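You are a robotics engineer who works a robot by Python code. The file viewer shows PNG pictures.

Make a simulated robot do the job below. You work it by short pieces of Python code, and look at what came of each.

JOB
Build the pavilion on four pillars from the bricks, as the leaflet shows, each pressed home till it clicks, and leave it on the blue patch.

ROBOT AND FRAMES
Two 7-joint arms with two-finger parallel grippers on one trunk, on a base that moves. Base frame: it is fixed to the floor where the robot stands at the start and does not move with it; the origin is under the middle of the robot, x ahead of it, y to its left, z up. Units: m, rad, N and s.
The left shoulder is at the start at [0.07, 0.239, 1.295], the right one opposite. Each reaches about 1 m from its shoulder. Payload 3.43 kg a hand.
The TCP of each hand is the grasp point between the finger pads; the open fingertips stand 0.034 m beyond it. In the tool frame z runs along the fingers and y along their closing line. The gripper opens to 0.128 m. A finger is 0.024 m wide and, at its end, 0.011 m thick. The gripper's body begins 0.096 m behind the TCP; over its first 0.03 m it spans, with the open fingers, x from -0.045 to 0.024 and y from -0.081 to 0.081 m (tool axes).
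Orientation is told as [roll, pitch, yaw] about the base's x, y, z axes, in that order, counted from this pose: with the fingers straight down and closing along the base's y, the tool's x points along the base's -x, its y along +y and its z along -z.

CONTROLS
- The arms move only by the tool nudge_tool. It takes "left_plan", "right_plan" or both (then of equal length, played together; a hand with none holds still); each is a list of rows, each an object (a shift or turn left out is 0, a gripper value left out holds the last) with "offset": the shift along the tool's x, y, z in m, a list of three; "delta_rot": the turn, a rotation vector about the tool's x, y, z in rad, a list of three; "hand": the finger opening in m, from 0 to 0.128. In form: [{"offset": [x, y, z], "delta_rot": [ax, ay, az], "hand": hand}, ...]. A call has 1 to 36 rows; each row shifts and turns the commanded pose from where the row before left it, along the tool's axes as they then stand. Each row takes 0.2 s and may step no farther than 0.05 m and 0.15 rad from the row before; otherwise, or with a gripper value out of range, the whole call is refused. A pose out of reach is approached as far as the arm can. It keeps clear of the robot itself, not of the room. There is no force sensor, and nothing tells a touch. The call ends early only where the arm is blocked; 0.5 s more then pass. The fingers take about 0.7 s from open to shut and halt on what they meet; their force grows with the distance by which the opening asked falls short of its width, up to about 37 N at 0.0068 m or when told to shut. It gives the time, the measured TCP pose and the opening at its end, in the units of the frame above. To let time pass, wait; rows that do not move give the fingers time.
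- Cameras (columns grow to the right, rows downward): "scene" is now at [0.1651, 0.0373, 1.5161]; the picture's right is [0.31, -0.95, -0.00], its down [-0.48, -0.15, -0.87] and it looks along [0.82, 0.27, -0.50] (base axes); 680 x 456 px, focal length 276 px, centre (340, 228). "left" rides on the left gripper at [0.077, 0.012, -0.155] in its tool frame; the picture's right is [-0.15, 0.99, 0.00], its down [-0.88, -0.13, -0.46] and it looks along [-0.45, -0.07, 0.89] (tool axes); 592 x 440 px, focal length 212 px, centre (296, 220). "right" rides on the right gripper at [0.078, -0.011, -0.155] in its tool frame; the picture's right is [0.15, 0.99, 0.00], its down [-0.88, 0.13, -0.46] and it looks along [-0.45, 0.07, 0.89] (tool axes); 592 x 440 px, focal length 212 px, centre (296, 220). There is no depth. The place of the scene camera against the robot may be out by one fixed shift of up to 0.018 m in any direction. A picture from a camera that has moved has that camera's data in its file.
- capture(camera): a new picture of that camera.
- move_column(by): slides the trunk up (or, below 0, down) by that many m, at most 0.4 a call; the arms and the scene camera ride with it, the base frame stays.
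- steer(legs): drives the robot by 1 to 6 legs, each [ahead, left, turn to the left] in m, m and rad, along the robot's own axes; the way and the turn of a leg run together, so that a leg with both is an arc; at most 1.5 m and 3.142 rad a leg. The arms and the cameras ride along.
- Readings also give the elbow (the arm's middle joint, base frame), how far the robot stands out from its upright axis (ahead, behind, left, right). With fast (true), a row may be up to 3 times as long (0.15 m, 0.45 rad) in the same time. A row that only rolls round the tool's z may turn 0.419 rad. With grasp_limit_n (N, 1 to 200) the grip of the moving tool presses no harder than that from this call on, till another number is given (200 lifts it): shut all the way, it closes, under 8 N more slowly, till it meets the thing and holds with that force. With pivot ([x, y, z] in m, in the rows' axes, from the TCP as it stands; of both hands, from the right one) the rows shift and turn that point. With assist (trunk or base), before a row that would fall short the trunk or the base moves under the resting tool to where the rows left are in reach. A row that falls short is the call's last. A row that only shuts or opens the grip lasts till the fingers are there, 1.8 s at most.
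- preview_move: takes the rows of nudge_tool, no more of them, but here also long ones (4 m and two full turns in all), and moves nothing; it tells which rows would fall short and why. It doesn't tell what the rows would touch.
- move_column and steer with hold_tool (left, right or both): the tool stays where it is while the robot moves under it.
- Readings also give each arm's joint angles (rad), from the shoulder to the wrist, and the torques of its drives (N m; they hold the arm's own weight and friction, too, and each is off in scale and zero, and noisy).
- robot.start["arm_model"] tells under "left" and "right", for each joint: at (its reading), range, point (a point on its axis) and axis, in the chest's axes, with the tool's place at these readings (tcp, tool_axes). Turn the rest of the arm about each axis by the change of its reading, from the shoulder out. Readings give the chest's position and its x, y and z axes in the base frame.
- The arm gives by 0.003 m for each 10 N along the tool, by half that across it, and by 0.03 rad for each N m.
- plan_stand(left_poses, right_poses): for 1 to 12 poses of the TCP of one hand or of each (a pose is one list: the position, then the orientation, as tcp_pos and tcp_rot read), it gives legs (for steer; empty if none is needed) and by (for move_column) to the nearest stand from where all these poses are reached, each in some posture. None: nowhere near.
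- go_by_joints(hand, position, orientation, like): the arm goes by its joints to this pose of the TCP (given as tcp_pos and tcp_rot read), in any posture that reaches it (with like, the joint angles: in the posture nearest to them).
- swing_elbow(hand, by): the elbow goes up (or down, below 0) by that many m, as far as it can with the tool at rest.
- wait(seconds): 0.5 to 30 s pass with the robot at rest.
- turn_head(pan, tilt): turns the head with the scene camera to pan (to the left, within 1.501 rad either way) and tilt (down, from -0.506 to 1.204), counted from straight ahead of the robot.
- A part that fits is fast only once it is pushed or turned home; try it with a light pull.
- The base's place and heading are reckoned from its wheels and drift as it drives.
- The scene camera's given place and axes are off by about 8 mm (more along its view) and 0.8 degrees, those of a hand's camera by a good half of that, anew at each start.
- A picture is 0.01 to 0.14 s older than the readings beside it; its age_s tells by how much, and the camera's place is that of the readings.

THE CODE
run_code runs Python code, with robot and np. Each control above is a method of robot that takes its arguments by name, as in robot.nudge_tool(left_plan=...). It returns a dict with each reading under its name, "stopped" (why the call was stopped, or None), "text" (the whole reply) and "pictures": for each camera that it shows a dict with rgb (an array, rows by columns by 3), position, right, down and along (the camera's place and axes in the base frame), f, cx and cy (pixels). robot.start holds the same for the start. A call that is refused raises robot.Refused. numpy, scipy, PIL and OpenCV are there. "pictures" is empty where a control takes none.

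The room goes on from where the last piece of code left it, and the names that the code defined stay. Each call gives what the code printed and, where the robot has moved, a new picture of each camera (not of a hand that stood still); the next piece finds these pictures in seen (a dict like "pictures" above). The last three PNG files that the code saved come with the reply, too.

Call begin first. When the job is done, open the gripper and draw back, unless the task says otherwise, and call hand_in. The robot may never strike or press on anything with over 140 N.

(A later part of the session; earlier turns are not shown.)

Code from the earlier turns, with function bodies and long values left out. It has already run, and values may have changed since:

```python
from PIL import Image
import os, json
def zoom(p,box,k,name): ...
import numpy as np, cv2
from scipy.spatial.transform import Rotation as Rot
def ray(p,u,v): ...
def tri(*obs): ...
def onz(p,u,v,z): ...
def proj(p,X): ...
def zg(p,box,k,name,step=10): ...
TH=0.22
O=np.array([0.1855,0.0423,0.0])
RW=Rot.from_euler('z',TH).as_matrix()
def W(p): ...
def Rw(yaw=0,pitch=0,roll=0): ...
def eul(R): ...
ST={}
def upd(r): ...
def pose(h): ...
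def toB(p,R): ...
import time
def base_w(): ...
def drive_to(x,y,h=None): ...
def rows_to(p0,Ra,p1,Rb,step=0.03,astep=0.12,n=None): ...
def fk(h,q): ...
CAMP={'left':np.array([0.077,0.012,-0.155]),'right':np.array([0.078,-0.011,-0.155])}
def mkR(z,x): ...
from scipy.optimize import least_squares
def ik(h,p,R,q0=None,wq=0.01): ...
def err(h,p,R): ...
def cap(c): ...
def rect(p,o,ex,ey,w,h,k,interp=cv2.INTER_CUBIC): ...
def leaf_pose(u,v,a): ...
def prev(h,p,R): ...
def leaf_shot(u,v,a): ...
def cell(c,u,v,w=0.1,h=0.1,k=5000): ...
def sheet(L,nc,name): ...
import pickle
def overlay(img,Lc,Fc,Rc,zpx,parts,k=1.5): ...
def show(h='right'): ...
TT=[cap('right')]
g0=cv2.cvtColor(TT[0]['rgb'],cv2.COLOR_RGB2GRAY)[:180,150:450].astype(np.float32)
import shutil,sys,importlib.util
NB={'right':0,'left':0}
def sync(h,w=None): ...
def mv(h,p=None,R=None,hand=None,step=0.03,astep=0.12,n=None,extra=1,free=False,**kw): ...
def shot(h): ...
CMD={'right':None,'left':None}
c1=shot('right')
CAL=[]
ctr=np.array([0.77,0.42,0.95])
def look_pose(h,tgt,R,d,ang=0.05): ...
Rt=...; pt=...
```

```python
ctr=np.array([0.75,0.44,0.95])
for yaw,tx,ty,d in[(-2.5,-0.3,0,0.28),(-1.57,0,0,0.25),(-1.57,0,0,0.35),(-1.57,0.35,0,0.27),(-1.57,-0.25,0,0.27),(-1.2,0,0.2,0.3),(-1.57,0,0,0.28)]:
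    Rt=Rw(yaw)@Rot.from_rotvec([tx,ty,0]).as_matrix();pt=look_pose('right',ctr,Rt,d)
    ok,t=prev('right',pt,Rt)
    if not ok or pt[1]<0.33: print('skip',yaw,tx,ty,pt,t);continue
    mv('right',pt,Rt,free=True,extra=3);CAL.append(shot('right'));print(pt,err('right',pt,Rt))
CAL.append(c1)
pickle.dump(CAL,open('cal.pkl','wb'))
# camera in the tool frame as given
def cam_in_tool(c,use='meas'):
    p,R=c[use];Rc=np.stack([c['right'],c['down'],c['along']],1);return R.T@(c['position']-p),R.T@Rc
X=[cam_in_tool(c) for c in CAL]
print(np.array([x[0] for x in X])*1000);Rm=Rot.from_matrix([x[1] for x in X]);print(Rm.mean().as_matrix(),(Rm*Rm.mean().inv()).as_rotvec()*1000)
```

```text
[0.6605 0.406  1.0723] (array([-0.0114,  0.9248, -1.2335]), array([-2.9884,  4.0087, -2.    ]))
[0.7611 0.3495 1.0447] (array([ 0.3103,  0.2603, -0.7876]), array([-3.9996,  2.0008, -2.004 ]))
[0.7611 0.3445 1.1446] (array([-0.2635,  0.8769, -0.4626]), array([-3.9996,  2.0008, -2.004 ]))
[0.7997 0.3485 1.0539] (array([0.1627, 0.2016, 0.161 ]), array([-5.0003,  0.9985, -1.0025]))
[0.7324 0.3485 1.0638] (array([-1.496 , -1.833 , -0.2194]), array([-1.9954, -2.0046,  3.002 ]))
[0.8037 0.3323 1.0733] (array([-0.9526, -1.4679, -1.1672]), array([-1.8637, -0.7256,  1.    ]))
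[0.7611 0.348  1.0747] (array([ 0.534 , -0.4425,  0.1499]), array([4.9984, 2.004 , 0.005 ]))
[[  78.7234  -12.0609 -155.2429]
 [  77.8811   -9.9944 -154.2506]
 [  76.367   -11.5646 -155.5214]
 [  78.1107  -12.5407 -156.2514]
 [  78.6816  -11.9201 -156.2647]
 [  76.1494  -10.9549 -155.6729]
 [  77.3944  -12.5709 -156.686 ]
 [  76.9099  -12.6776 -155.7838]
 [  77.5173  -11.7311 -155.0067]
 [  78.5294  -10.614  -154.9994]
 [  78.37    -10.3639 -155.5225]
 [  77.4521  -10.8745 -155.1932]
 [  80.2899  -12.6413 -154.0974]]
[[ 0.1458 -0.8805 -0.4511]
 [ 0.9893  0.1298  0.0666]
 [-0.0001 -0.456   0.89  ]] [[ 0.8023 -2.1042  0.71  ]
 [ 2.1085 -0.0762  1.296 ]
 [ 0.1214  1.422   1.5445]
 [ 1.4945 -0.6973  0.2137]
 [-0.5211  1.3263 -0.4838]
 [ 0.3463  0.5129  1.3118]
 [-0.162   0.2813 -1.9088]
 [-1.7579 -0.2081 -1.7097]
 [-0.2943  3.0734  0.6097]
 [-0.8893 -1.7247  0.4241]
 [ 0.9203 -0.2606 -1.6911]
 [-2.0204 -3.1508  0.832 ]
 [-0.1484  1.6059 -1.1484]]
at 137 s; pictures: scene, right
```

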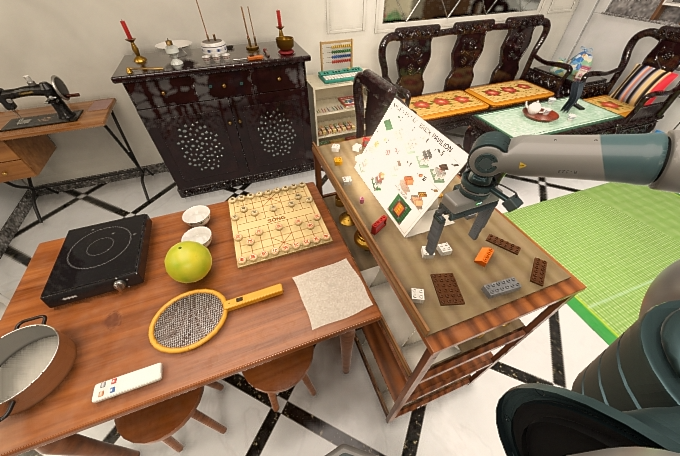

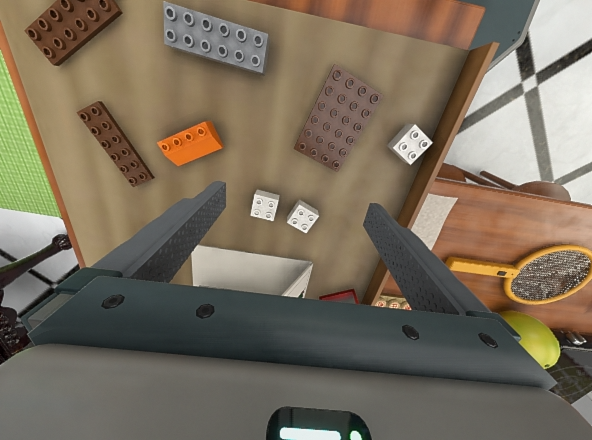

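```python
src=r'''
import numpy as np, cv2
from scipy.spatial.transform import Rotation as Rot
G=dict(P=0.016,ro=0.0048,ri=0.0032,hs=0.0036,hd=0.0034,gap=0.0001,lip=0.0034,rr=0.0078,wf=0.006,wb=0.0064,wt=0.0064,wd=0.007)
PL=0.0064
KIND={'w':('box',2,2,3),'g':('box',6,2,3),'b':('box',6,2,1),'y':('box',2,2,3),'r':('win',4,1,6),'B':('box',6,4,1),'o':('slope',4,2,3),'Y':('box',4,2,1),'p':('round',1,1,3),'G':('box',10,8,1)}
def mkT(p,R=None,yaw=None):
    T=np.eye(4);T[:3,3]=p
    if yaw is not None: R=Rot.from_euler('z',yaw).as_matrix()
    if R is not None: T[:3,:3]=R
    return T
def inv(T):
    U=np.eye(4);U[:3,:3]=T[:3,:3].T;U[:3,3]=-T[:3,:3].T@T[:3,3];return U
def yawof(T): return float(np.arctan2(T[1,0],T[0,0]))
def dims(k):
    t,nx,ny,h=KIND[k];return nx*G['P']/2-G['gap'],ny*G['P']/2-G['gap'],h*PL
def convex(N,c,o,d):
    te=np.full(len(d),-1e9,np.float32);tx=np.full(len(d),1e9,np.float32);f=np.zeros(len(d),np.int8)
    for i,(n,ci) in enumerate(zip(N,c)):
        dn=d@n.astype(np.float32);dn[np.abs(dn)<1e-9]=1e-9;t=np.float32(ci-o@n)/dn
        m=(dn<0)&(t>te);te[m]=t[m];f[m]=i
        m=(dn>0)&(t<tx);tx[m]=t[m]
    return np.where((te<tx)&(te>0),te,np.inf).astype(np.float32),f
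BN=np.array([[0,0,1.],[1,0,0],[-1,0,0],[0,1,0],[0,-1,0],[0,0,-1]])
def circ(px,py,dx,dy,r):
    a=dx*dx+dy*dy+1e-12;b=px*dx+py*dy;D=b*b-a*(px*px+py*py-r*r);s=np.sqrt(np.maximum(D,0))
    return (-b-s)/a,(-b+s)/a,D>0
# classes: 0 top,1 side,2 ring,3 stud wall,4 inner wall,5 hole floor,6 slope,7 pane,8 recess
def cast(k,o,d):
    ty,nx,ny,_=KIND[k];a,b,h=dims(k);P=G['P'];n=len(d);o=o.astype(np.float32)
    if ty=='round':
        t0,t1,ok=circ(o[0],o[1],d[:,0],d[:,1],G['rr']);dz=np.where(np.abs(d[:,2])<1e-9,1e-9,d[:,2]);ta=(h-o[2])/dz;tb=-o[2]/dz
        lo=np.minimum(ta,tb);hi=np.maximum(ta,tb);te=np.maximum(t0,lo);t=np.where(ok&(te<np.minimum(t1,hi))&(te>0),te,np.inf).astype(np.float32)
        cls=(t0>lo).astype(np.int8);X=o+d*te[:,None];nr=X*np.array([1,1,0],np.float32)/G['rr'];nr[cls==0]=[0,0,1]
    else:
        N=BN;c=[h,a,a,b,b,0]
        if ty=='slope':
            sn=np.array([0,-(h-G['lip']),b]);sn/=np.linalg.norm(sn);N=np.vstack([BN,sn]);c=c+[sn[2]*h]
        t,f=convex(N,c,o,d);nr=N[f].astype(np.float32);cls=np.array([0,1,1,1,1,1,6],np.int8)[f]
        if ty=='win':
            tt=np.where(np.isfinite(t),t,0);X=o+d*tt[:,None]
            inw=lambda X:(np.abs(X[:,0])<a-G['wf'])&(X[:,2]>G['wb'])&(X[:,2]<h-G['wt'])
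            m=((f==3)|(f==4))&inw(X);X2=o+d*(tt+G['wd']/np.maximum(np.abs(d[:,1]),1e-6))[:,None]
            cls[m]=np.where(inw(X2)[m],7,8)
    dz=np.where(np.abs(d[:,2])<1e-6,-1e-6,d[:,2]);ao=np.zeros(n,np.float32)
    def near(x,y):
        cx=(np.clip(np.round(x/P+(nx-1)/2),0,nx-1)-(nx-1)/2)*P
        cy=np.full_like(y,P/2) if ty=='slope' else (np.clip(np.round(y/P+(ny-1)/2),0,ny-1)-(ny-1)/2)*P
        return cx,cy
    t0=(h-o[2])/dz;t1=(h+G['hs']-o[2])/dz;tm=(t0+t1)/2
    x0=o[0]+d[:,0]*t0;y0=o[1]+d[:,1]*t0;cx,cy=near(x0,y0);ao=np.exp(-np.maximum(np.hypot(x0-cx,y0-cy)-G['ro'],0)/0.0018).astype(np.float32)*(cls==0)
    cx,cy=near(o[0]+d[:,0]*tm,o[1]+d[:,1]*tm);px=o[0]-cx;py=o[1]-cy
    r1=np.hypot(px+d[:,0]*t1,py+d[:,1]*t1);dn=(dz<0)&(t1>0)
    ta,tb,ok=circ(px,py,d[:,0],d[:,1],G['ro'])
    m=dn&ok&(r1>G['ro'])&(ta>t1)&(ta<t0)&(ta<t)
    t[m]=ta[m];cls[m]=3;nr[m]=np.stack([px+d[:,0]*ta,py+d[:,1]*ta,0*ta],1)[m]/G['ro'];ao[m]=0
    m=dn&(r1<=G['ro']);t[m]=t1[m];cls[m]=2;nr[m]=[0,0,1];ao[m]=0
    m=dn&(r1<G['ri']);_,tb,_=circ(px,py,d[:,0],d[:,1],G['ri']);tf=(h+G['hs']-G['hd']-o[2])/dz
    mw=m&(tb<tf);t[mw]=tb[mw];cls[mw]=4;nr[mw]=-np.stack([px+d[:,0]*tb,py+d[:,1]*tb,0*tb],1)[mw]/G['ri']
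    mf=m&~mw;t[mf]=tf[mf];cls[mf]=5
    return t,cls,nr,ao
def corners(k,T,ex=0):
    a,b,h=dims(k);return np.array([[x,y,z] for x in(-a-ex,a+ex) for y in(-b-ex,b+ex) for z in(0,h+G['hs'])])@T[:3,:3].T+T[:3,3]
def pj(cam,X):
    Y=(np.asarray(X)-cam['T'][:3,3])@cam['T'][:3,:3];z=np.maximum(Y[...,2],1e-3)
    return np.stack([cam['cx']+cam['f']*Y[...,0]/z,cam['cy']+cam['f']*Y[...,1]/z],-1)
def finger_boxes(w):
    B=[]
    for s in(1,-1):
        for x,y0,y1,z0,z1 in((0.012,0,0.0115,-0.005,0.034),(0.013,0,0.019,-0.1,0.004)):
            ys=sorted([s*(w/2+y0),s*(w/2+y1)]);B.append((x,x,ys[1],-ys[0],z1,-z0))
    B.append((0.026,0.047,0.105,0.105,-0.096,0.15))
    return B
def render(cam,parts,roi,S=3):
    u0,v0,u1,v1=roi;us=u0-0.5+(np.arange((u1-u0)*S)+.5)/S;vs=v0-0.5+(np.arange((v1-v0)*S)+.5)/S
    U,V=np.meshgrid((us-cam['cx'])/cam['f'],(vs-cam['cy'])/cam['f']);D=np.stack([U,V,np.ones_like(U)],-1).astype(np.float32);H,Wd=U.shape
    z=np.full((H,Wd),np.inf,np.float32);pid=np.full((H,Wd),-1,np.int16);cl=np.zeros((H,Wd),np.int8);nr=np.zeros((H,Wd,3),np.float32);ao=np.zeros((H,Wd),np.float32)
    for i,(k,T) in enumerate(parts):
        uv=pj(cam,corners(k,T));lo=np.floor((uv.min(0)-[u0,v0]-1)*S).astype(int);hi=np.ceil((uv.max(0)-[u0,v0]+2)*S).astype(int)
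        sl=(slice(max(lo[1],0),max(min(hi[1],H),0)),slice(max(lo[0],0),max(min(hi[0],Wd),0)));d=D[sl]
        if d.size==0: continue
        M=inv(T)@cam['T'];t,c,n,a=cast(k,M[:3,3],d.reshape(-1,3)@M[:3,:3].T.astype(np.float32));sh=d.shape[:2]
        m=t.reshape(sh)<z[sl];z[sl][m]=t.reshape(sh)[m];pid[sl][m]=i;cl[sl][m]=c.reshape(sh)[m];ao[sl][m]=a.reshape(sh)[m];nr[sl][m]=(n@T[:3,:3].T.astype(np.float32)).reshape(sh+(3,))[m]
    fm=np.zeros((v1-v0,u1-u0),bool)
    if cam.get('tool') is not None:
        M=inv(cam['tool'])@cam['T'];d=D[S//2::S,S//2::S].reshape(-1,3)@M[:3,:3].T.astype(np.float32);zz=z[S//2::S,S//2::S].ravel()
        for xp,xm,yp,ym,zp,zm in finger_boxes(cam['grip']):
            t,f=convex(BN,[zp,xp,xm,yp,ym,zm],M[:3,3],d);fm|=(t<zz).reshape(fm.shape)
    return dict(z=z,pid=pid,cl=cl,nr=nr,ao=ao,D=D,fm=fm,S=S)
def down(a,S,sig):
    a=cv2.GaussianBlur(a,(0,0),sig*S);return cv2.resize(a,(a.shape[1]//S,a.shape[0]//S),interpolation=cv2.INTER_AREA)
def feats(R,cam,parts,grp,zt):
    F=[];pid=R['pid'];bg=pid<0;F.append((bg,None))
    if zt is not None and bg.any():
        Dw=R['D'][bg]@cam['T'][:3,:3].T.astype(np.float32);o=cam['T'][:3,3];X=o+Dw*((zt-o[2])/np.minimum(Dw[:,2],-1e-3))[:,None];s=np.zeros(len(X),np.float32)
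        for k,T in parts:
            if abs(T[2,3]-zt)<0.004:
                a,b,h=dims(k);Y=(X-T[:3,3])@T[:3,:3];dd=np.hypot(np.maximum(np.abs(Y[:,0])-a,0),np.maximum(np.abs(Y[:,1])-b,0));s=np.maximum(s,np.exp(-dd/(0.3*h+0.001)))
        F.append((bg,s))
    gid=np.array(list(grp)+[-1])[pid]
    for g in np.unique(gid):
        if g<0: continue
        mg=gid==g
        for c in np.unique(R['cl'][mg]):
            m=mg&(R['cl']==c);F.append((m,None))
            if c==0: F.append((m,R['ao'][m]))
            if c in(1,3,4): n=R['nr'][m];F.append((m,n[:,0]));F.append((m,n[:,1]))
            if c==1: F.append((m,n[:,0]**2))
    return F
def fit(img,cam,body,Tb,others=(),zt=None,prior=None,its=6,sig=0.45,S=3,hp=3.0,coarse=(),mask=None,extra=None):
    """body: [(kind,T in body)], Tb its world pose; prior: 6 sigmas (m, rad; world axes) about the first Tb"""
    T0=Tb.copy();Tb=Tb.copy();nb=len(body);I=img.astype(np.float32)
    sched=list(coarse)+[0]*its
    for it,cb in enumerate(sched):
        parts=[(k,Tb@T) for k,T in body]+list(others)
        uv=np.vstack([pj(cam,corners(k,T)) for k,T in parts[:nb]]);pad=int(7+3*cb)
        roi=(max(int(uv[:,0].min())-pad,0),max(int(uv[:,1].min())-pad,0),min(int(uv[:,0].max())+pad,img.shape[1]),min(int(uv[:,1].max())+pad,img.shape[0]))
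        if roi[2]-roi[0]<12 or roi[3]-roi[1]<12: return None
        Sx=2 if cb else S
        R=render(cam,parts,roi,Sx);ks=sorted(set(k for k,_ in parts))
        grp=[ks.index(k)+(20 if i>=nb else 0) for i,(k,_) in enumerate(parts)]
        y=I[roi[1]:roi[3],roi[0]:roi[2]];sg=float(np.hypot(sig,cb))
        if cb: y=cv2.GaussianBlur(y,(0,0),cb)
        own=(R['pid']>=0)&(R['pid']<nb);ownl=own[Sx//2::Sx,Sx//2::Sx]
        r=int(3+2*cb);w=cv2.dilate(ownl.astype(np.uint8),np.ones((2*r+1,2*r+1),np.uint8)).astype(np.float32)
        w*=1-cv2.dilate(R['fm'].astype(np.uint8),np.ones((5,5),np.uint8))
        if mask is not None: w*=mask[roi[1]:roi[3],roi[0]:roi[2]]
        ok=w>0
        if (ok&ownl).sum()<40: return None
        hs=hp+2*cb;den=cv2.GaussianBlur(w,(0,0),hs)+1e-6
        def HP(a):
            if a.ndim==3: return (a-0.9*cv2.GaussianBlur(a*w[...,None],(0,0),hs)/den[...,None])[ok]
            return (a-0.9*cv2.GaussianBlur(a*w,(0,0),hs)/den)[ok]
        F=feats(R,cam,parts,grp,zt);A=[]
        for m,v in F:
            a=np.zeros(m.shape,np.float32);a[m]=1 if v is None else v;A.append(HP(down(a,Sx,sg)))
        A=np.stack(A,1).astype(np.float64);Y=HP(y).astype(np.float64);ww=np.ones(len(Y));reg=np.array([1e-3 if v is None else 0.05 for m,v in F])
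        for _ in range(3):
            C=np.linalg.solve((A*ww[:,None]).T@A+np.diag(reg),(A*ww[:,None]).T@Y);res=Y-A@C;e=np.sqrt((res**2).mean(1));sc=max(2.5*np.median(e),5);ww=1/(1+(e/sc)**2)
        Pd=np.zeros(R['z'].shape+(3,),np.float32)
        for (m,v),c in zip(F,C): Pd[m]+=(c if v is None else v[:,None]*c).astype(np.float32)
        gx=cv2.Sobel(Pd,cv2.CV_32F,1,0,ksize=1)*(Sx/2);gy=cv2.Sobel(Pd,cv2.CV_32F,0,1,ksize=1)*(Sx/2)
        k3=np.ones((3,3),np.uint8);zo=cv2.erode(np.where(own,R['z'],9).astype(np.float32),k3);zr=cv2.erode(np.where(~own&(R['pid']>=0),R['z'],9).astype(np.float32),k3)
        act=((zo<8)&(zo<=zr+0.0005)).astype(np.float32);zo=np.where(zo<8,zo,1).astype(np.float32)
        Rc=cam['T'][:3,:3];Xc=R['D']*zo[...,None]-(Rc.T@(Tb[:3,3]-cam['T'][:3,3])).astype(np.float32);J=[]
        for j in range(6):
            e_=Rc[j%3].astype(np.float32);v=np.broadcast_to(e_,Xc.shape) if j<3 else np.cross(e_,Xc)
            du=(v[...,0]-R['D'][...,0]*v[...,2])*(cam['f']*act/zo);dv=(v[...,1]-R['D'][...,1]*v[...,2])*(cam['f']*act/zo)
            J.append(HP(down((-(gx*du[...,None]+gy*dv[...,None])).astype(np.float32),Sx,sg)))
        J=np.stack(J,-1).astype(np.float64)
        Jf=J.reshape(len(J),-1);Jf=Jf-A@np.linalg.solve((A*ww[:,None]).T@A+np.diag(reg),(A*ww[:,None]).T@Jf);J=Jf.reshape(J.shape)
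        s2=(ww*e**2).sum()/ww.sum()*30
        Hh=np.einsum('nci,n,ncj->ij',J,ww,J,optimize=True)/s2;g=np.einsum('nci,n,nc->i',J,ww,res,optimize=True)/s2
        Pm=np.diag(1/np.array(prior if prior is not None else [.02]*3+[.2]*3)**2)
        x=np.r_[Tb[:3,3]-T0[:3,3],Rot.from_matrix(Tb[:3,:3]@T0[:3,:3].T).as_rotvec()]
        dx=np.linalg.solve(Hh+Pm,g-Pm@x)
        Tb[:3,3]+=dx[:3];Tb[:3,:3]=Rot.from_rotvec(dx[3:]).as_matrix()@Tb[:3,:3]
        if not cb and np.abs(dx[:3]).max()<3e-5 and np.abs(dx[3:]).max()<7e-4: break
    pred=down(Pd,Sx,sg);pred+=cv2.GaussianBlur((y-pred)*w[...,None],(0,0),8)/(cv2.GaussianBlur(w,(0,0),8)+1e-6)[...,None]*w[...,None]
    return dict(T=Tb,H=Hh,g=g-Hh@dx,sd=np.sqrt(np.diag(np.linalg.inv(Hh+Pm))),rms=float(np.sqrt((e**2).mean())),q=float(1-(ww*e**2).sum()/(ww*(Y**2).mean(1)).sum()),n=int(ok.sum()),roi=roi,pred=np.clip(pred*(0.4+0.6*w[...,None]),0,255).astype(np.uint8),obs=img[roi[1]:roi[3],roi[0]:roi[2]],dx=dx)
def edges(img,cam,parts,roi,k=5,col=(0,255,255)):
    R=render(cam,parts,roi,k);im=cv2.resize(img[roi[1]:roi[3],roi[0]:roi[2]],None,fx=k,fy=k,interpolation=cv2.INTER_CUBIC)
    c=np.array([0,1,2,0,5,5,6,7,8])[R['cl']];key=R['pid'].astype(int)*100+c;key=key+(R['cl']==1)*(np.round(R['nr'][...,0]*1.2)*10+np.round(R['nr'][...,1]*1.2)*30).astype(int)
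    e=np.zeros(key.shape,bool);e[:,1:]|=key[:,1:]!=key[:,:-1];e[1:]|=key[1:]!=key[:-1]
    im[e]=(0.35*im[e]+0.65*np.array(col)).astype(np.uint8)
    f=cv2.resize(R['fm'].astype(np.uint8),None,fx=k,fy=k,interpolation=cv2.INTER_NEAREST);e=f!=cv2.erode(f,np.ones((2,2),np.uint8));im[e]=(255,0,255)
    return im
'''
open('vis.py','w').write(src);sys.path.insert(0,os.getcwd())
import importlib,vis;importlib.reload(vis)
from vis import mkT,inv,yawof,fit,pj,edges,G,PL,KIND,dims
HE={'right':mkT(np.mean([x[0] for x in X],0),Rm.mean().as_matrix())}
SIG={'right':0.45,'left':0.9}
def camof(c,use='cmd'):
    Tt=mkT(*c[use]);return dict(T=Tt@HE[c['h']],f=c['f'],cx=c['cx']-.5,cy=c['cy']-.5,tool=Tt,grip=c['grip'])
def bz(cam,u,v,z):
    d=cam['T'][:3,:3]@np.array([(u-cam['cx'])/cam['f'],(v-cam['cy'])/cam['f'],1]);o=cam['T'][:3,3];return o+d*(z-o[2])/d[2]
def guess(c,k,uv1,uv2,zt):
    "two stud tops along the part's x axis on opposite ends of its centre line (or diagonal mid)"
    cam=camof(c);z=zt+dims(k)[2];a=bz(cam,*uv1,z);b=bz(cam,*uv2,z);m=(a+b)/2
    return mkT([m[0],m[1],zt],yaw=np.arctan2(*(b-a)[1::-1]))
def pair(f,k=5): return cv2.resize(np.hstack([f['obs'],f['pred']]),None,fx=k,fy=k,interpolation=cv2.INTER_CUBIC)
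def tile(L,name,wmax=1800):
    rows=[[]];x=0
    for a in L:
        if x+a.shape[1]>wmax and rows[-1]: rows.append([]);x=0
        rows[-1].append(a);x+=a.shape[1]+4
    Ht=sum(max(a.shape[0] for a in r)+4 for r in rows);Wt=max(sum(a.shape[1]+4 for a in r) for r in rows);out=np.zeros((Ht,Wt,3),np.uint8);y=0
    for r in rows:
        x=0
        for a in r: out[y:y+a.shape[0],x:x+a.shape[1]]=a;x+=a.shape[1]+4
        y+=max(a.shape[0] for a in r)+4
    Image.fromarray(out).save(name)
c=CAL[-2];ZT=0.945;I4=np.eye(4)
OBJ={'B':('B',guess(c,'B',(317,160),(360,81),ZT)),'g2':('g',guess(c,'g',(165,19),(267,50),ZT)),'w1':('w',guess(c,'w',(251,208),(277,211),ZT)),'w2':('w',guess(c,'w',(291,212),(314,226),ZT)),'w3':('w',guess(c,'w',(399,136),(426,152),ZT)),'b2':('b',guess(c,'b',(87,107),(143,182),ZT))}
t0=time.time();L=[]
for n,(k,T) in OBJ.items():
    f=fit(c['rgb'],camof(c),[(k,I4)],T,zt=ZT,prior=[.01,.01,.01,.005,.005,.2],coarse=(3,2,2,1,1))
    print(n,f['T'][:3,3],yawof(f['T']),f['sd']*1000,round(f['rms'],1),round(f['q'],3),time.time()-t0);L.append(pair(f,4));OBJ[n]=(k,mkT(f['T'][:3,3],yaw=yawof(f['T'])))
tile(L,'a.png')
```

```text
B [0.798  0.4201 0.954 ] 1.24837805210904 [0.0922 0.0517 0.345  4.4183 4.2893 1.2367] 8.0 0.884 1.542130947113037
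g2 [0.6646 0.4752 0.9519] -0.09643320501423527 [0.1491 0.1066 0.2995 3.4154 2.9735 0.7865] 9.2 0.93 2.398536205291748
w1 [0.7246 0.3066 0.9531] -0.12086118135778358 [0.1456 0.4314 0.8734 4.562  4.7884 5.5187] 11.5 0.95 2.586932420730591
w2 [0.778  0.2973 0.953 ] -0.41852725786311745 [0.1646 0.5183 0.9623 4.5986 4.6174 5.5353] 10.7 0.945 2.755523681640625
w3 [0.8879 0.4109 0.9541] -0.5068721928812678 [0.366  0.0886 0.5896 4.0122 4.1311 3.1478] 11.5 0.957 3.0433313846588135
b2 [0.5373 0.3537 0.9514] -1.0602810867999835 [0.3219 0.0978 0.3992 3.7655 3.6639 3.0726] 8.1 0.919 3.758455276489258
at 137 s; pictures: a.png
```

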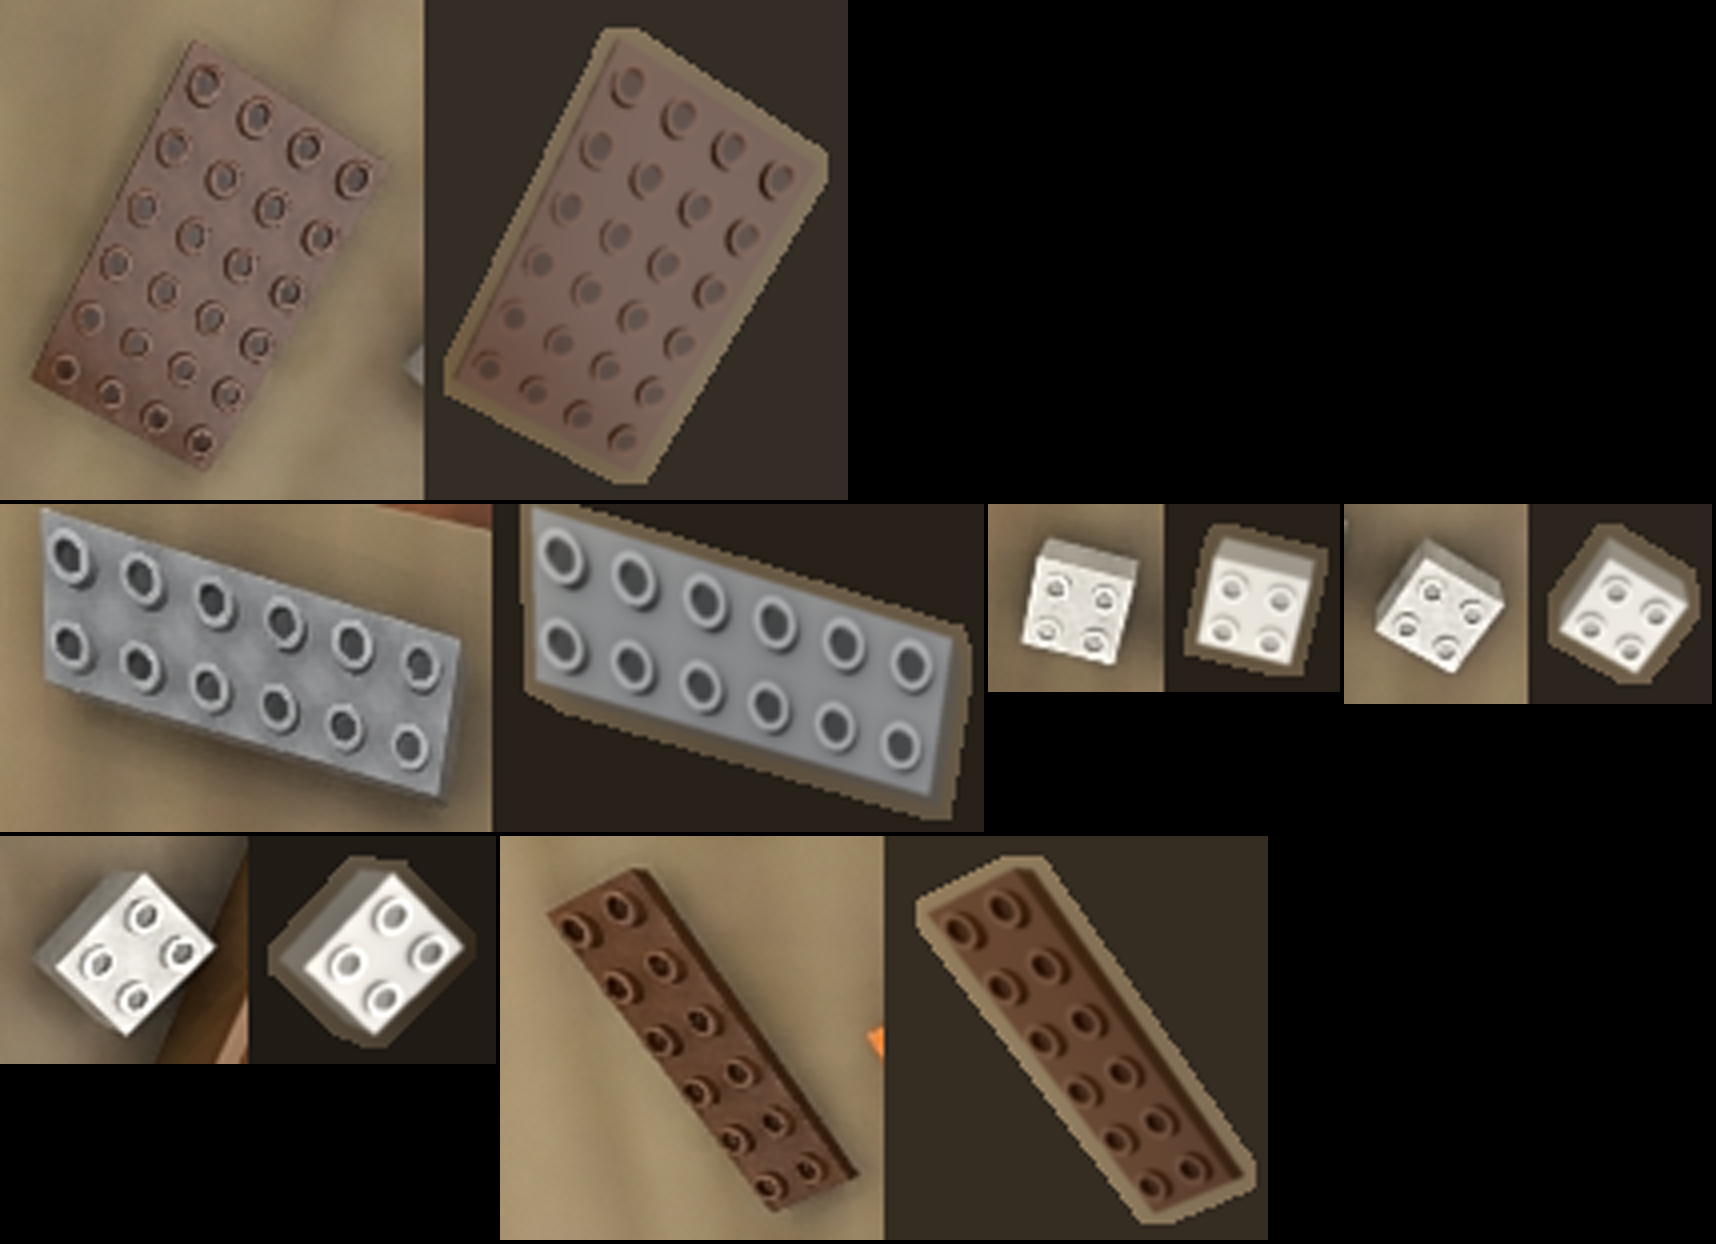

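```python
ZT=0.953;FITS={}
t0=time.time()
for i,c in enumerate(CAL):
    cam=camof(c)
    for n,(k,T) in OBJ.items():
        uv=pj(cam,T[:3,3])
        if not(5<uv[0]<587 and 5<uv[1]<280): continue
        f=fit(c['rgb'],cam,[(k,I4)],T,zt=T[2,3],prior=[.01,.01,.01,.01,.01,.1],coarse=(2,1.5,1),sig=0.35,its=4)
        if f is not None: FITS[i,n]=f
    print(i,{n:(np.round((f['T'][:3,3]-OBJ[n][1][:3,3])*1000,1).tolist(),round(f['q'],2)) for (j,n),f in FITS.items() if j==i},round(time.time()-t0))
```

```text
0 {'B': ([-1.7, -0.9, 1.6], 0.77), 'w1': ([-1.7, -1.1, -0.7], 0.97), 'w2': ([-1.8, -0.8, -0.2], 0.97), 'w3': ([-1.3, -1.1, -0.3], 0.96)} 2
1 {'B': ([0.2, 1.2, -1.0], 0.86), 'w1': ([0.5, 0.8, -1.2], 0.96), 'w2': ([0.6, 1.9, -0.0], 0.96), 'w3': ([0.5, 1.2, -1.7], 0.95)} 3
2 {'B': ([-0.1, 2.1, -1.9], 0.81), 'g2': ([0.0, 2.9, 0.3], 0.93), 'w1': ([-0.2, 2.3, -1.0], 0.97), 'w2': ([-0.2, 3.0, -0.4], 0.97), 'w3': ([0.9, 2.1, -2.9], 0.96), 'b2': ([-0.3, 2.4, 0.4], 0.94)} 6
3 {'B': ([1.8, -2.1, -0.4], 0.91), 'g2': ([2.3, -2.3, 1.5], 0.94), 'w1': ([1.8, -2.1, 0.7], 0.97), 'w2': ([1.8, -2.1, 0.4], 0.97), 'w3': ([3.0, -2.4, -2.0], 0.97), 'b2': ([1.2, -2.0, 0.7], 0.95)} 8
4 {'B': ([1.8, -3.3, -1.7], 0.89), 'g2': ([-1.6, -0.8, -7.7], 0.85), 'w1': ([2.5, -3.3, 1.9], 0.97), 'w2': ([2.2, -3.8, 0.2], 0.97), 'b2': ([1.6, -3.7, 1.4], 0.95)} 10
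5 {'B': ([0.9, 0.3, 1.1], 0.94), 'g2': ([1.1, 0.3, 2.0], 0.94), 'w1': ([1.2, 0.3, 1.6], 0.97), 'w2': ([1.2, 0.1, 1.4], 0.97), 'w3': ([-1.0, 1.4, 3.6], 0.96), 'b2': ([1.3, -0.0, 1.9], 0.94)} 12
6 {'B': ([0.9, -0.3, 0.3], 0.89), 'g2': ([1.1, -0.3, 1.4], 0.94), 'w1': ([0.8, 0.2, 0.5], 0.97), 'w2': ([0.6, -0.1, -0.0], 0.97), 'w3': ([1.6, -0.6, -0.6], 0.97), 'b2': ([0.5, 0.1, -0.2], 0.93)} 15
7 {'B': ([1.7, -0.1, 0.8], 0.92), 'g2': ([1.9, -0.1, 1.8], 0.94), 'w1': ([1.7, 1.0, 2.4], 0.97), 'w2': ([1.3, 0.7, 1.3], 0.97), 'w3': ([1.4, -0.1, 1.3], 0.96), 'b2': ([1.1, 0.2, -0.7], 0.94)} 16
8 {'B': ([2.9, 0.0, -1.6], 0.84), 'g2': ([3.2, -0.2, 0.3], 0.94), 'w1': ([3.2, -0.2, -1.2], 0.97), 'w2': ([3.4, 1.0, 0.6], 0.96), 'w3': ([3.2, 0.2, -1.0], 0.97), 'b2': ([2.1, -0.3, -1.4], 0.95)} 19
9 {'B': ([-1.9, 0.7, 0.7], 0.94), 'g2': ([-0.9, 1.5, 0.6], 0.92), 'w1': ([-2.1, 1.0, 0.9], 0.97), 'w2': ([-2.3, 1.1, 1.3], 0.97), 'w3': ([-1.3, 0.3, 0.2], 0.96), 'b2': ([-1.8, 1.8, 2.0], 0.92)} 21
10 {'B': ([0.9, -1.5, 0.5], 0.88), 'g2': ([1.2, -1.3, 2.3], 0.95), 'w1': ([0.6, -1.0, 1.3], 0.98), 'w2': ([0.2, -0.9, 1.6], 0.97), 'w3': ([1.0, -2.0, 0.4], 0.96), 'b2': ([0.5, -0.2, 0.6], 0.93)} 24
11 {'B': ([0.1, -0.0, -0.4], 0.9), 'g2': ([0.2, -0.3, 0.5], 0.95), 'w1': ([0.2, 0.5, 1.1], 0.97), 'w2': ([-0.1, 0.5, 1.0], 0.97), 'w3': ([0.2, -0.1, -0.2], 0.96), 'b2': ([-0.2, -0.1, -0.3], 0.93)} 26
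12 {'B': ([1.2, -1.5, -0.0], 0.92), 'w1': ([1.1, -1.3, 0.4], 0.97), 'w2': ([1.0, -1.2, 0.6], 0.97), 'w3': ([2.2, -1.6, -0.7], 0.97), 'b2': ([1.3, -0.6, 0.3], 0.92)} 29
at 137 s; pictures: none, as the robot has not moved
```

```python
SET=[(12,'B'),(12,'w3'),(12,'w1'),(6,'g2'),(3,'g2'),(12,'b2'),(3,'w3')]
def score(sig=0.35):
    o=[]
    for i,n in SET:
        f=fit(CAL[i]['rgb'],camof(CAL[i]),[(OBJ[n][0],I4)],FITS[i,n]['T'],zt=ZT,prior=[.01,.01,.01,.003,.003,.1],sig=sig,its=2);o.append(np.log(1-f['q']))
    return np.mean(o)
t0=time.time()
print('sig',[(x,round(score(x),3)) for x in(0.12,0.25,0.35)],time.time()-t0)
for key,vals in dict(ri=(0.0026,0.0029,0.0032),ro=(0.0045,0.0048,0.005),hs=(0.0032,0.0036,0.004,0.0045),hd=(0.0025,0.0034,0.0045),gap=(0.0,0.0001,0.0003)).items():
    sc=[]
    for v in vals: G[key]=v;sc.append(score(0.2))
    G[key]=vals[int(np.argmin(sc))];print(key,vals,np.round(sc,3))
```

```text
sig [(0.12, np.float64(-3.114)), (0.25, np.float64(-3.116)), (0.35, np.float64(-3.065))] 5.22731614112854
ri (0.0026, 0.0029, 0.0032) [-3.161 -3.283 -3.121]
ro (0.0045, 0.0048, 0.005) [-3.239 -3.283 -3.128]
hs (0.0032, 0.0036, 0.004, 0.0045) [-3.181 -3.283 -3.296 -3.182]
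hd (0.0025, 0.0034, 0.0045) [-3.261 -3.296 -3.281]
gap (0.0, 0.0001, 0.0003) [-3.261 -3.296 -3.266]
at 137 s; pictures: none, as the robot has not moved
```

```python
G.update(ri=0.0029,ro=0.0047,hs=0.0038,hd=0.0035,gap=0.0001);SIG['right']=0.22
def avgpose(c,w=0.5):
    p0,Ra=c['cmd'];p,R=c['meas'];return mkT(p0+w*(p-p0),Rot.from_rotvec(w*Rot.from_matrix(R@Ra.T).as_rotvec()).as_matrix()@Ra)
def dT(x): return mkT(x[:3],Rot.from_rotvec(x[3:6]).as_matrix())
def obs_of(f,cam):
    x=np.linalg.solve(f['H']+np.diag(1/np.array([.03]*3+[.05]*3)**2),f['g']);T=f['T'].copy();T[:3,3]+=x[:3];T[:3,:3]=Rot.from_rotvec(x[3:]).as_matrix()@T[:3,:3]
    Rc=cam['T'][:3,:3];B=np.kron(np.eye(2),Rc);Hc=B.T@f['H']@B
    Cv=np.linalg.inv(Hc+1e-3*np.eye(6))+np.diag(np.array([.00008,.00008,.0003,.004,.004,.001])**2)
    return inv(cam['T'])@T,np.linalg.cholesky(np.linalg.inv(Cv)).T
def calib(h,views,obs,objs,w=0.6):
    names=list(objs);nv=len(views);H0=HE[h].copy();TT=[avgpose(c,w) for c in views]
    def unpack(x):
        He=H0.copy();He[:3,3]+=x[:3];He[:3,:3]=Rot.from_rotvec(x[3:6]).as_matrix()@He[:3,:3]
        cen=np.mean([objs[n][1][:3,3] for n in names],0);Pl=mkT(cen)@dT([0,0,x[6],x[7],x[8],0])@mkT(-cen);O_={}
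        for j,n in enumerate(names):
            T=objs[n][1];O_[n]=Pl@mkT([T[0,3]+x[9+3*j],T[1,3]+x[10+3*j],cen[2]],yaw=yawof(T)+x[11+3*j])
        return He,O_,x[9+3*len(names):].reshape(nv,6)
    def f(x):
        He,O_,E=unpack(x);r=[(E/np.array([.0005]*3+[.002]*3)).ravel(),x[7:9]/0.005,x[:3]/0.005,x[3:6]/0.01];C=[inv(TT[i]@dT(E[i])@He) for i in range(nv)]
        for (i,n),(Tc,Lw) in obs.items():
            M=C[i]@O_[n];r.append(Lw@np.r_[M[:3,3]-Tc[:3,3],Rot.from_matrix(M[:3,:3]@Tc[:3,:3].T).as_rotvec()])
        return np.concatenate(r)
    r=least_squares(f,np.zeros(9+3*len(names)+6*nv),loss='soft_l1',f_scale=2,x_scale=1e-3,max_nfev=25);sd=np.sqrt(np.diag(np.linalg.inv(r.jac.T@r.jac)))
    print('cost',r.cost,len(r.fun),'dHE',r.x[:9]*1000,'sd',sd[:9]*1000);return unpack(r.x)+(TT,)
OBS={}
for (i,n),f0 in FITS.items():
    cam=camof(CAL[i]);f=fit(CAL[i]['rgb'],cam,[(OBJ[n][0],I4)],f0['T'],zt=f0['T'][2,3],prior=[.01,.01,.01,.01,.01,.1],sig=0.22,its=3)
    if f and f['q']>0.8 and (i,n)!=(4,'g2'): OBS[i,n]=obs_of(f,cam)
He,O_,E,TT=calib('right',CAL,OBS,OBJ)
for i,c in enumerate(CAL):
    Ta=TT[i]@dT(E[i]);o=[]
    for u in('cmd','meas'):
        D=inv(mkT(*c[u]))@Ta;o+=[np.round(D[:3,3]*1000,1),np.round(Rot.from_matrix(D[:3,:3]).as_rotvec()*1000,1)]
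    print(i,*o)
HE['right']=He;print(He);print({n:(T[:3,3],round(yawof(T),3)) for n,T in O_.items()})
tile([edges(c1['rgb'],camof(c1),[(OBJ[n][0],T) for n,T in O_.items()],(230,110,370,260),7),edges(CAL[6]['rgb'],camof(CAL[6]),[(OBJ[n][0],T) for n,T in O_.items()],(180,130,420,270),6)],'a.png')
```

```text
cost 140.56459024487071 506 dHE [-3.2487  0.3424  9.9276  6.0211  1.8217 -0.3715 -9.4541 -0.4553  0.6775] sd [0.3937 0.4256 0.8495 1.3438 1.2767 2.9399 0.8441 1.2659 1.3751]
0 [0.4 0.4 0.2] [0.7 1.8 1.1] [ 0.4 -0.4 -0.1] [ 0.7  0.2 -1.3]
1 [ 0.2 -0.1  0. ] [-2.1  0.8  2.6] [-0.6  0.5  0.4] [ 0.4 -0.7  0.5]
2 [0.4 0.1 0.5] [-4.3 -0.3  0.7] [-0.9  0.   0.1] [0.3 1.4 1.5]
3 [ 0.4 -0.7  0.1] [-2.4  0.  -0. ] [ 0.1 -0.6 -0.1] [ 1.1  0.  -0. ]
4 [-0.3 -0.3 -0.3] [0.7 3.6 0.1] [ 0.6  0.3 -0.3] [0.7 0.9 1. ]
5 [ 0.  -0.4  0.6] [ 0.3 -5.4  0.8] [-0.4  0.6 -0.3] [ 0.3 -0.6  0.4]
6 [ 0.3 -0.3 -0.1] [ 1.6 -4.  -0.2] [ 0.  -0.6 -0.8] [-0.2 -0.4 -2. ]
7 [ 0.2 -0.3  0.1] [ 1.7 -4.   0.2] [-0.6 -0.1 -0.3] [-0.1 -0.4 -1.6]
8 [-0.2  0.6 -0.2] [ 0.4 -2.1  2.9] [-0.4  0.5  0. ] [-0.5  1.9  0.5]
9 [-1.3 -0.7  0.6] [-3.2  0.2 -2.9] [0.3 0.7 0.8] [-1.4  1.3  0.1]
10 [-0.3 -0.4  0.3] [ 1.4 -1.1 -1.5] [ 0.8  0.8 -0.5] [ 1.2  0.7 -0.6]
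11 [-0.8  0.5 -0.2] [0.8 3.1 1.2] [-0.4  0.1 -0. ] [-1.  -1.4  1.2]
12 [ 1.2 -0.7 -0.1] [ 1.5 -0.7 -1.2] [ 1.8 -0.5  0.5] [ 0.2  1.9 -2. ]
[[ 0.1462 -0.8813 -0.4495  0.0746]
 [ 0.9892  0.1328  0.0614 -0.0112]
 [ 0.0056 -0.4536  0.8912 -0.1455]
 [ 0.      0.      0.      1.    ]]
{'B': (array([0.7972, 0.417 , 0.9434]), 1.248), 'g2': (array([0.6641, 0.4721, 0.9435]), -0.097), 'w1': (array([0.7239, 0.3035, 0.9435]), -0.12), 'w2': (array([0.7771, 0.2945, 0.9435]), -0.415), 'w3': (array([0.8873, 0.4077, 0.9433]), -0.51), 'b2': (array([0.5369, 0.351 , 0.9436]), -1.058)}
at 137 s; pictures: a.png
```

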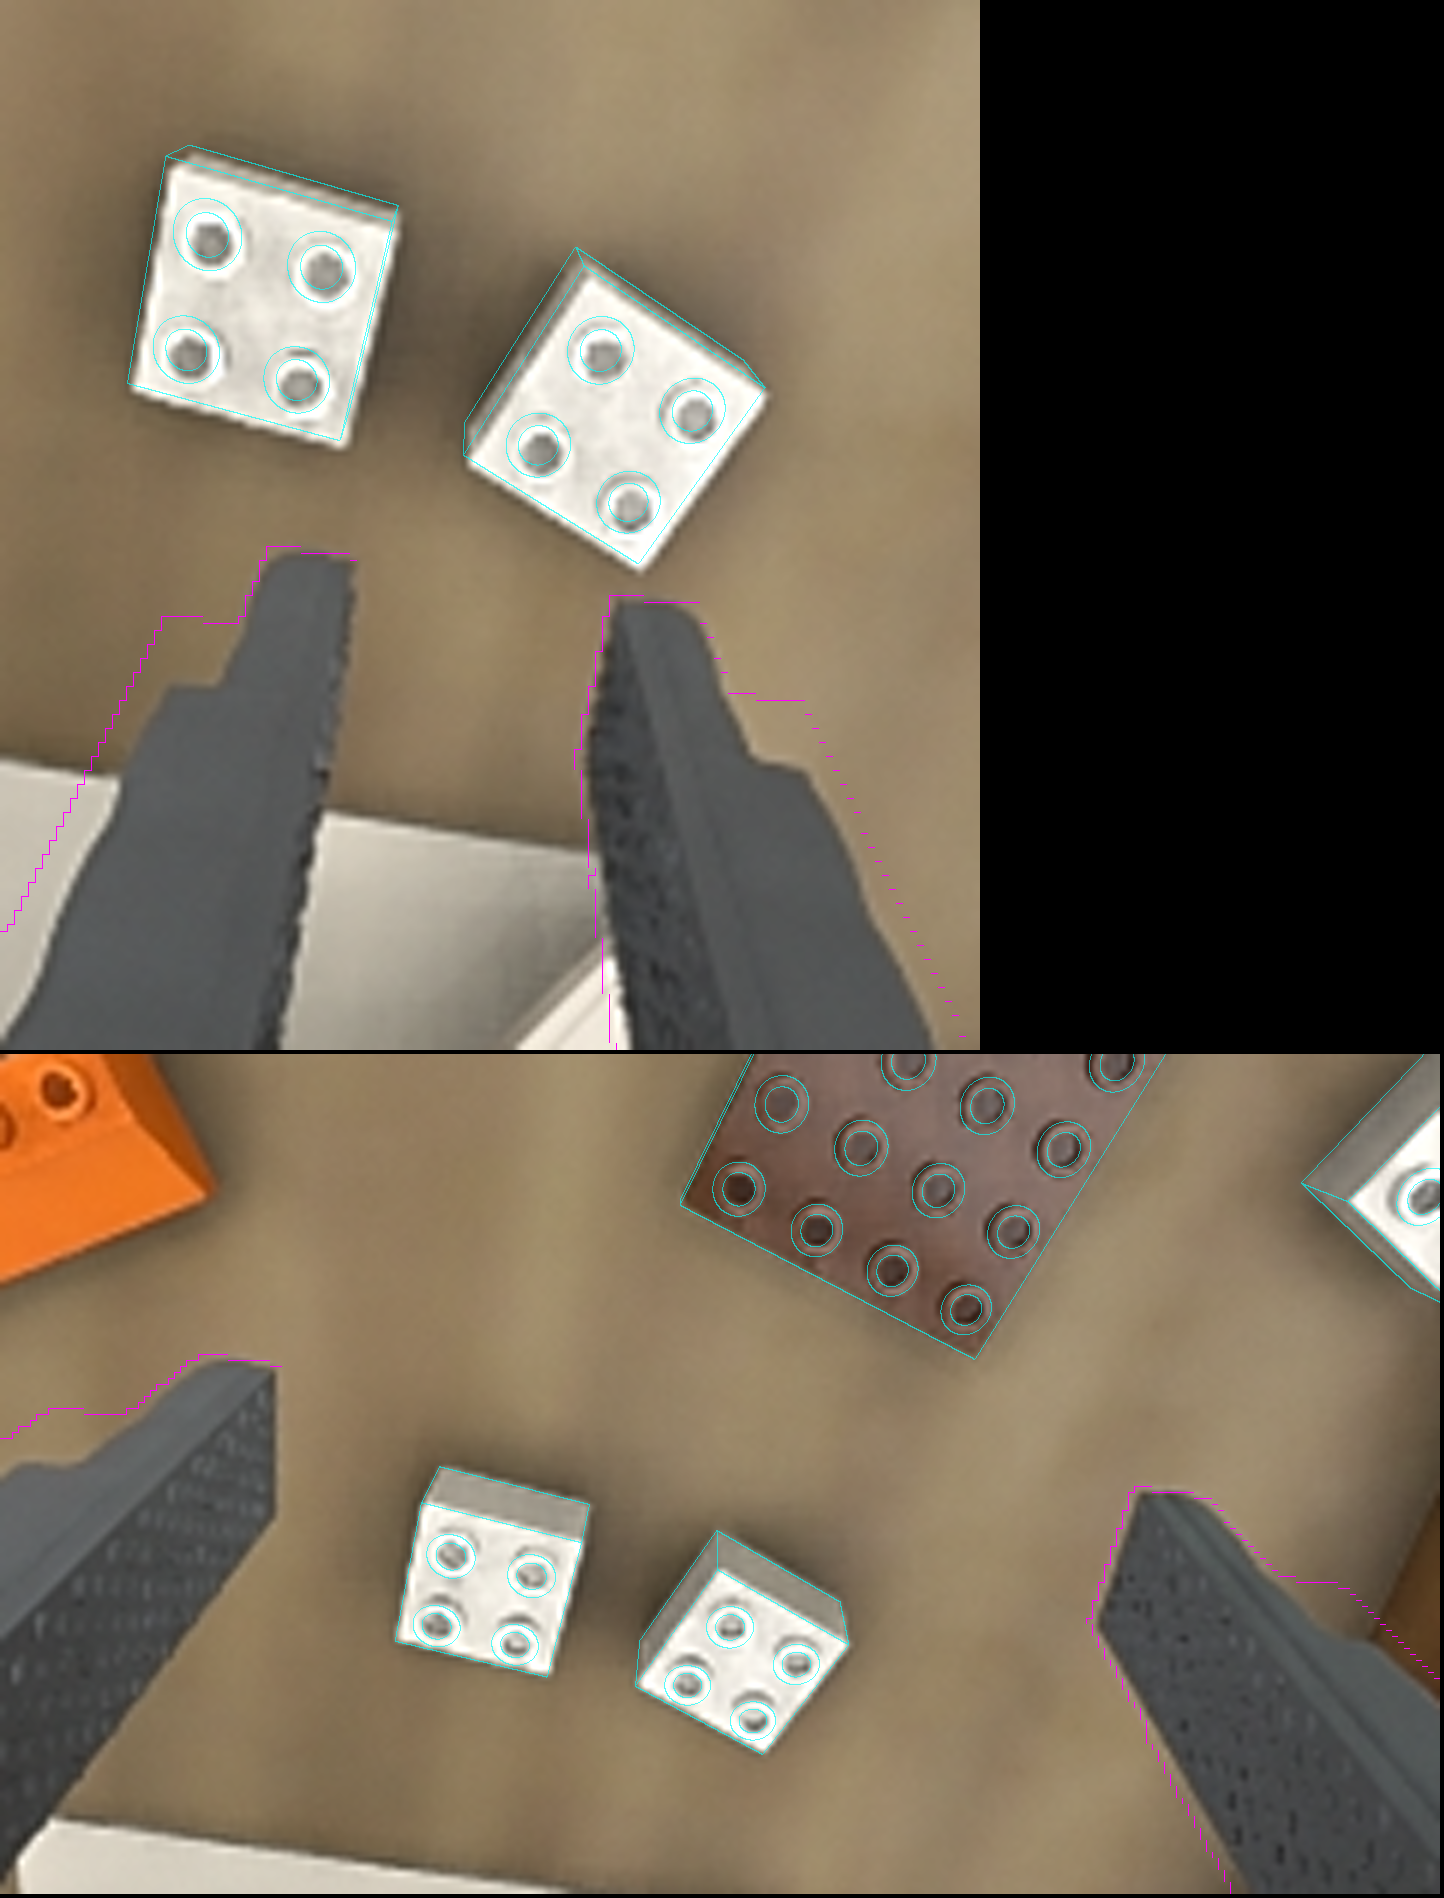

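```python
ZT=0.9435
OBJ={n:(OBJ[n][0],mkT([T[0,3],T[1,3],ZT],yaw=yawof(T))) for n,T in O_.items()}
def camof(c,w=0.7):
    Tt=avgpose(c,w);return dict(T=Tt@HE[c['h']],f=c['f'],cx=c['cx']-.5,cy=c['cy']-.5,tool=Tt,grip=c['grip'])
def shift_frame(D):
    "objects appear at D@T in the present W; redefine W so that they are at T again"
    global O,TH,RW
    O=O+RW@np.array([D[0,3],D[1,3],0]);TH=TH+yawof(D);RW=Rot.from_euler('z',TH).as_matrix()
    for h in CMD:
        if CMD[h] is not None: T=inv(D)@mkT(*CMD[h]);CMD[h]=(T[:3,3],T[:3,:3])
def flat(T,z=None): return mkT([T[0,3],T[1,3],T[2,3] if z is None else z],yaw=yawof(T))
def reloc(c,names,coarse=(5,4,3,3,2,2,1,1),show=True):
    cam=camof(c);cen=mkT(np.mean([OBJ[n][1][:3,3] for n in names],0))
    body=[(OBJ[n][0],inv(cen)@OBJ[n][1]) for n in names]
    f=fit(c['rgb'],cam,body,cen,zt=ZT,prior=[.03,.03,.002,.003,.003,.05],coarse=coarse,sig=SIG[c['h']],its=2)
    D=flat(f['T'],ZT)@inv(cen);print('reloc',(f['T'][:3,3]-cen[:3,3])*1000,yawof(D),round(f['q'],2))
    if f['q']>0.75: shift_frame(D)
    return f
def drive_to(x,y,h=None):
    bx,by,bh=base_w(); legs=[]
    d=Rot.from_euler('z',-bh).apply([x-bx,y-by,0])
    if np.hypot(d[0],d[1])>1e-3: legs.append([float(d[0]),float(d[1]),0])
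    if h is not None and abs(h-bh)>1e-3: legs.append([0,0,float(h-bh)])
    r=upd(robot.steer(legs=legs)); print(r['stopped'],np.array(base_w()))
    for k in CMD: CMD[k]=None;sync(k)
    return r
mv('right',[0.80,0.46,1.12],Rw(-1.57),free=True)
print(base_w())
drive_to(1.28,0.70)
print(pose('right')[0])
mv('right',[0.80,0.33,1.10],Rw(-1.57),free=True)
c=shot('right');f=reloc(c,['B','w1','w2','w3']);tile([pair(f,3)],'a.png')
```

```text
(np.float64(1.234714958449539), np.float64(0.8392773447323317), -1.45)
None [ 1.2797  0.7005 -1.452 ]
[0.8439 0.3255 1.1213]
reloc [-0.2915  0.2015 -0.6819] -0.0020098491449204326 0.94
at 142 s; pictures: scene, right, left, a.png
```

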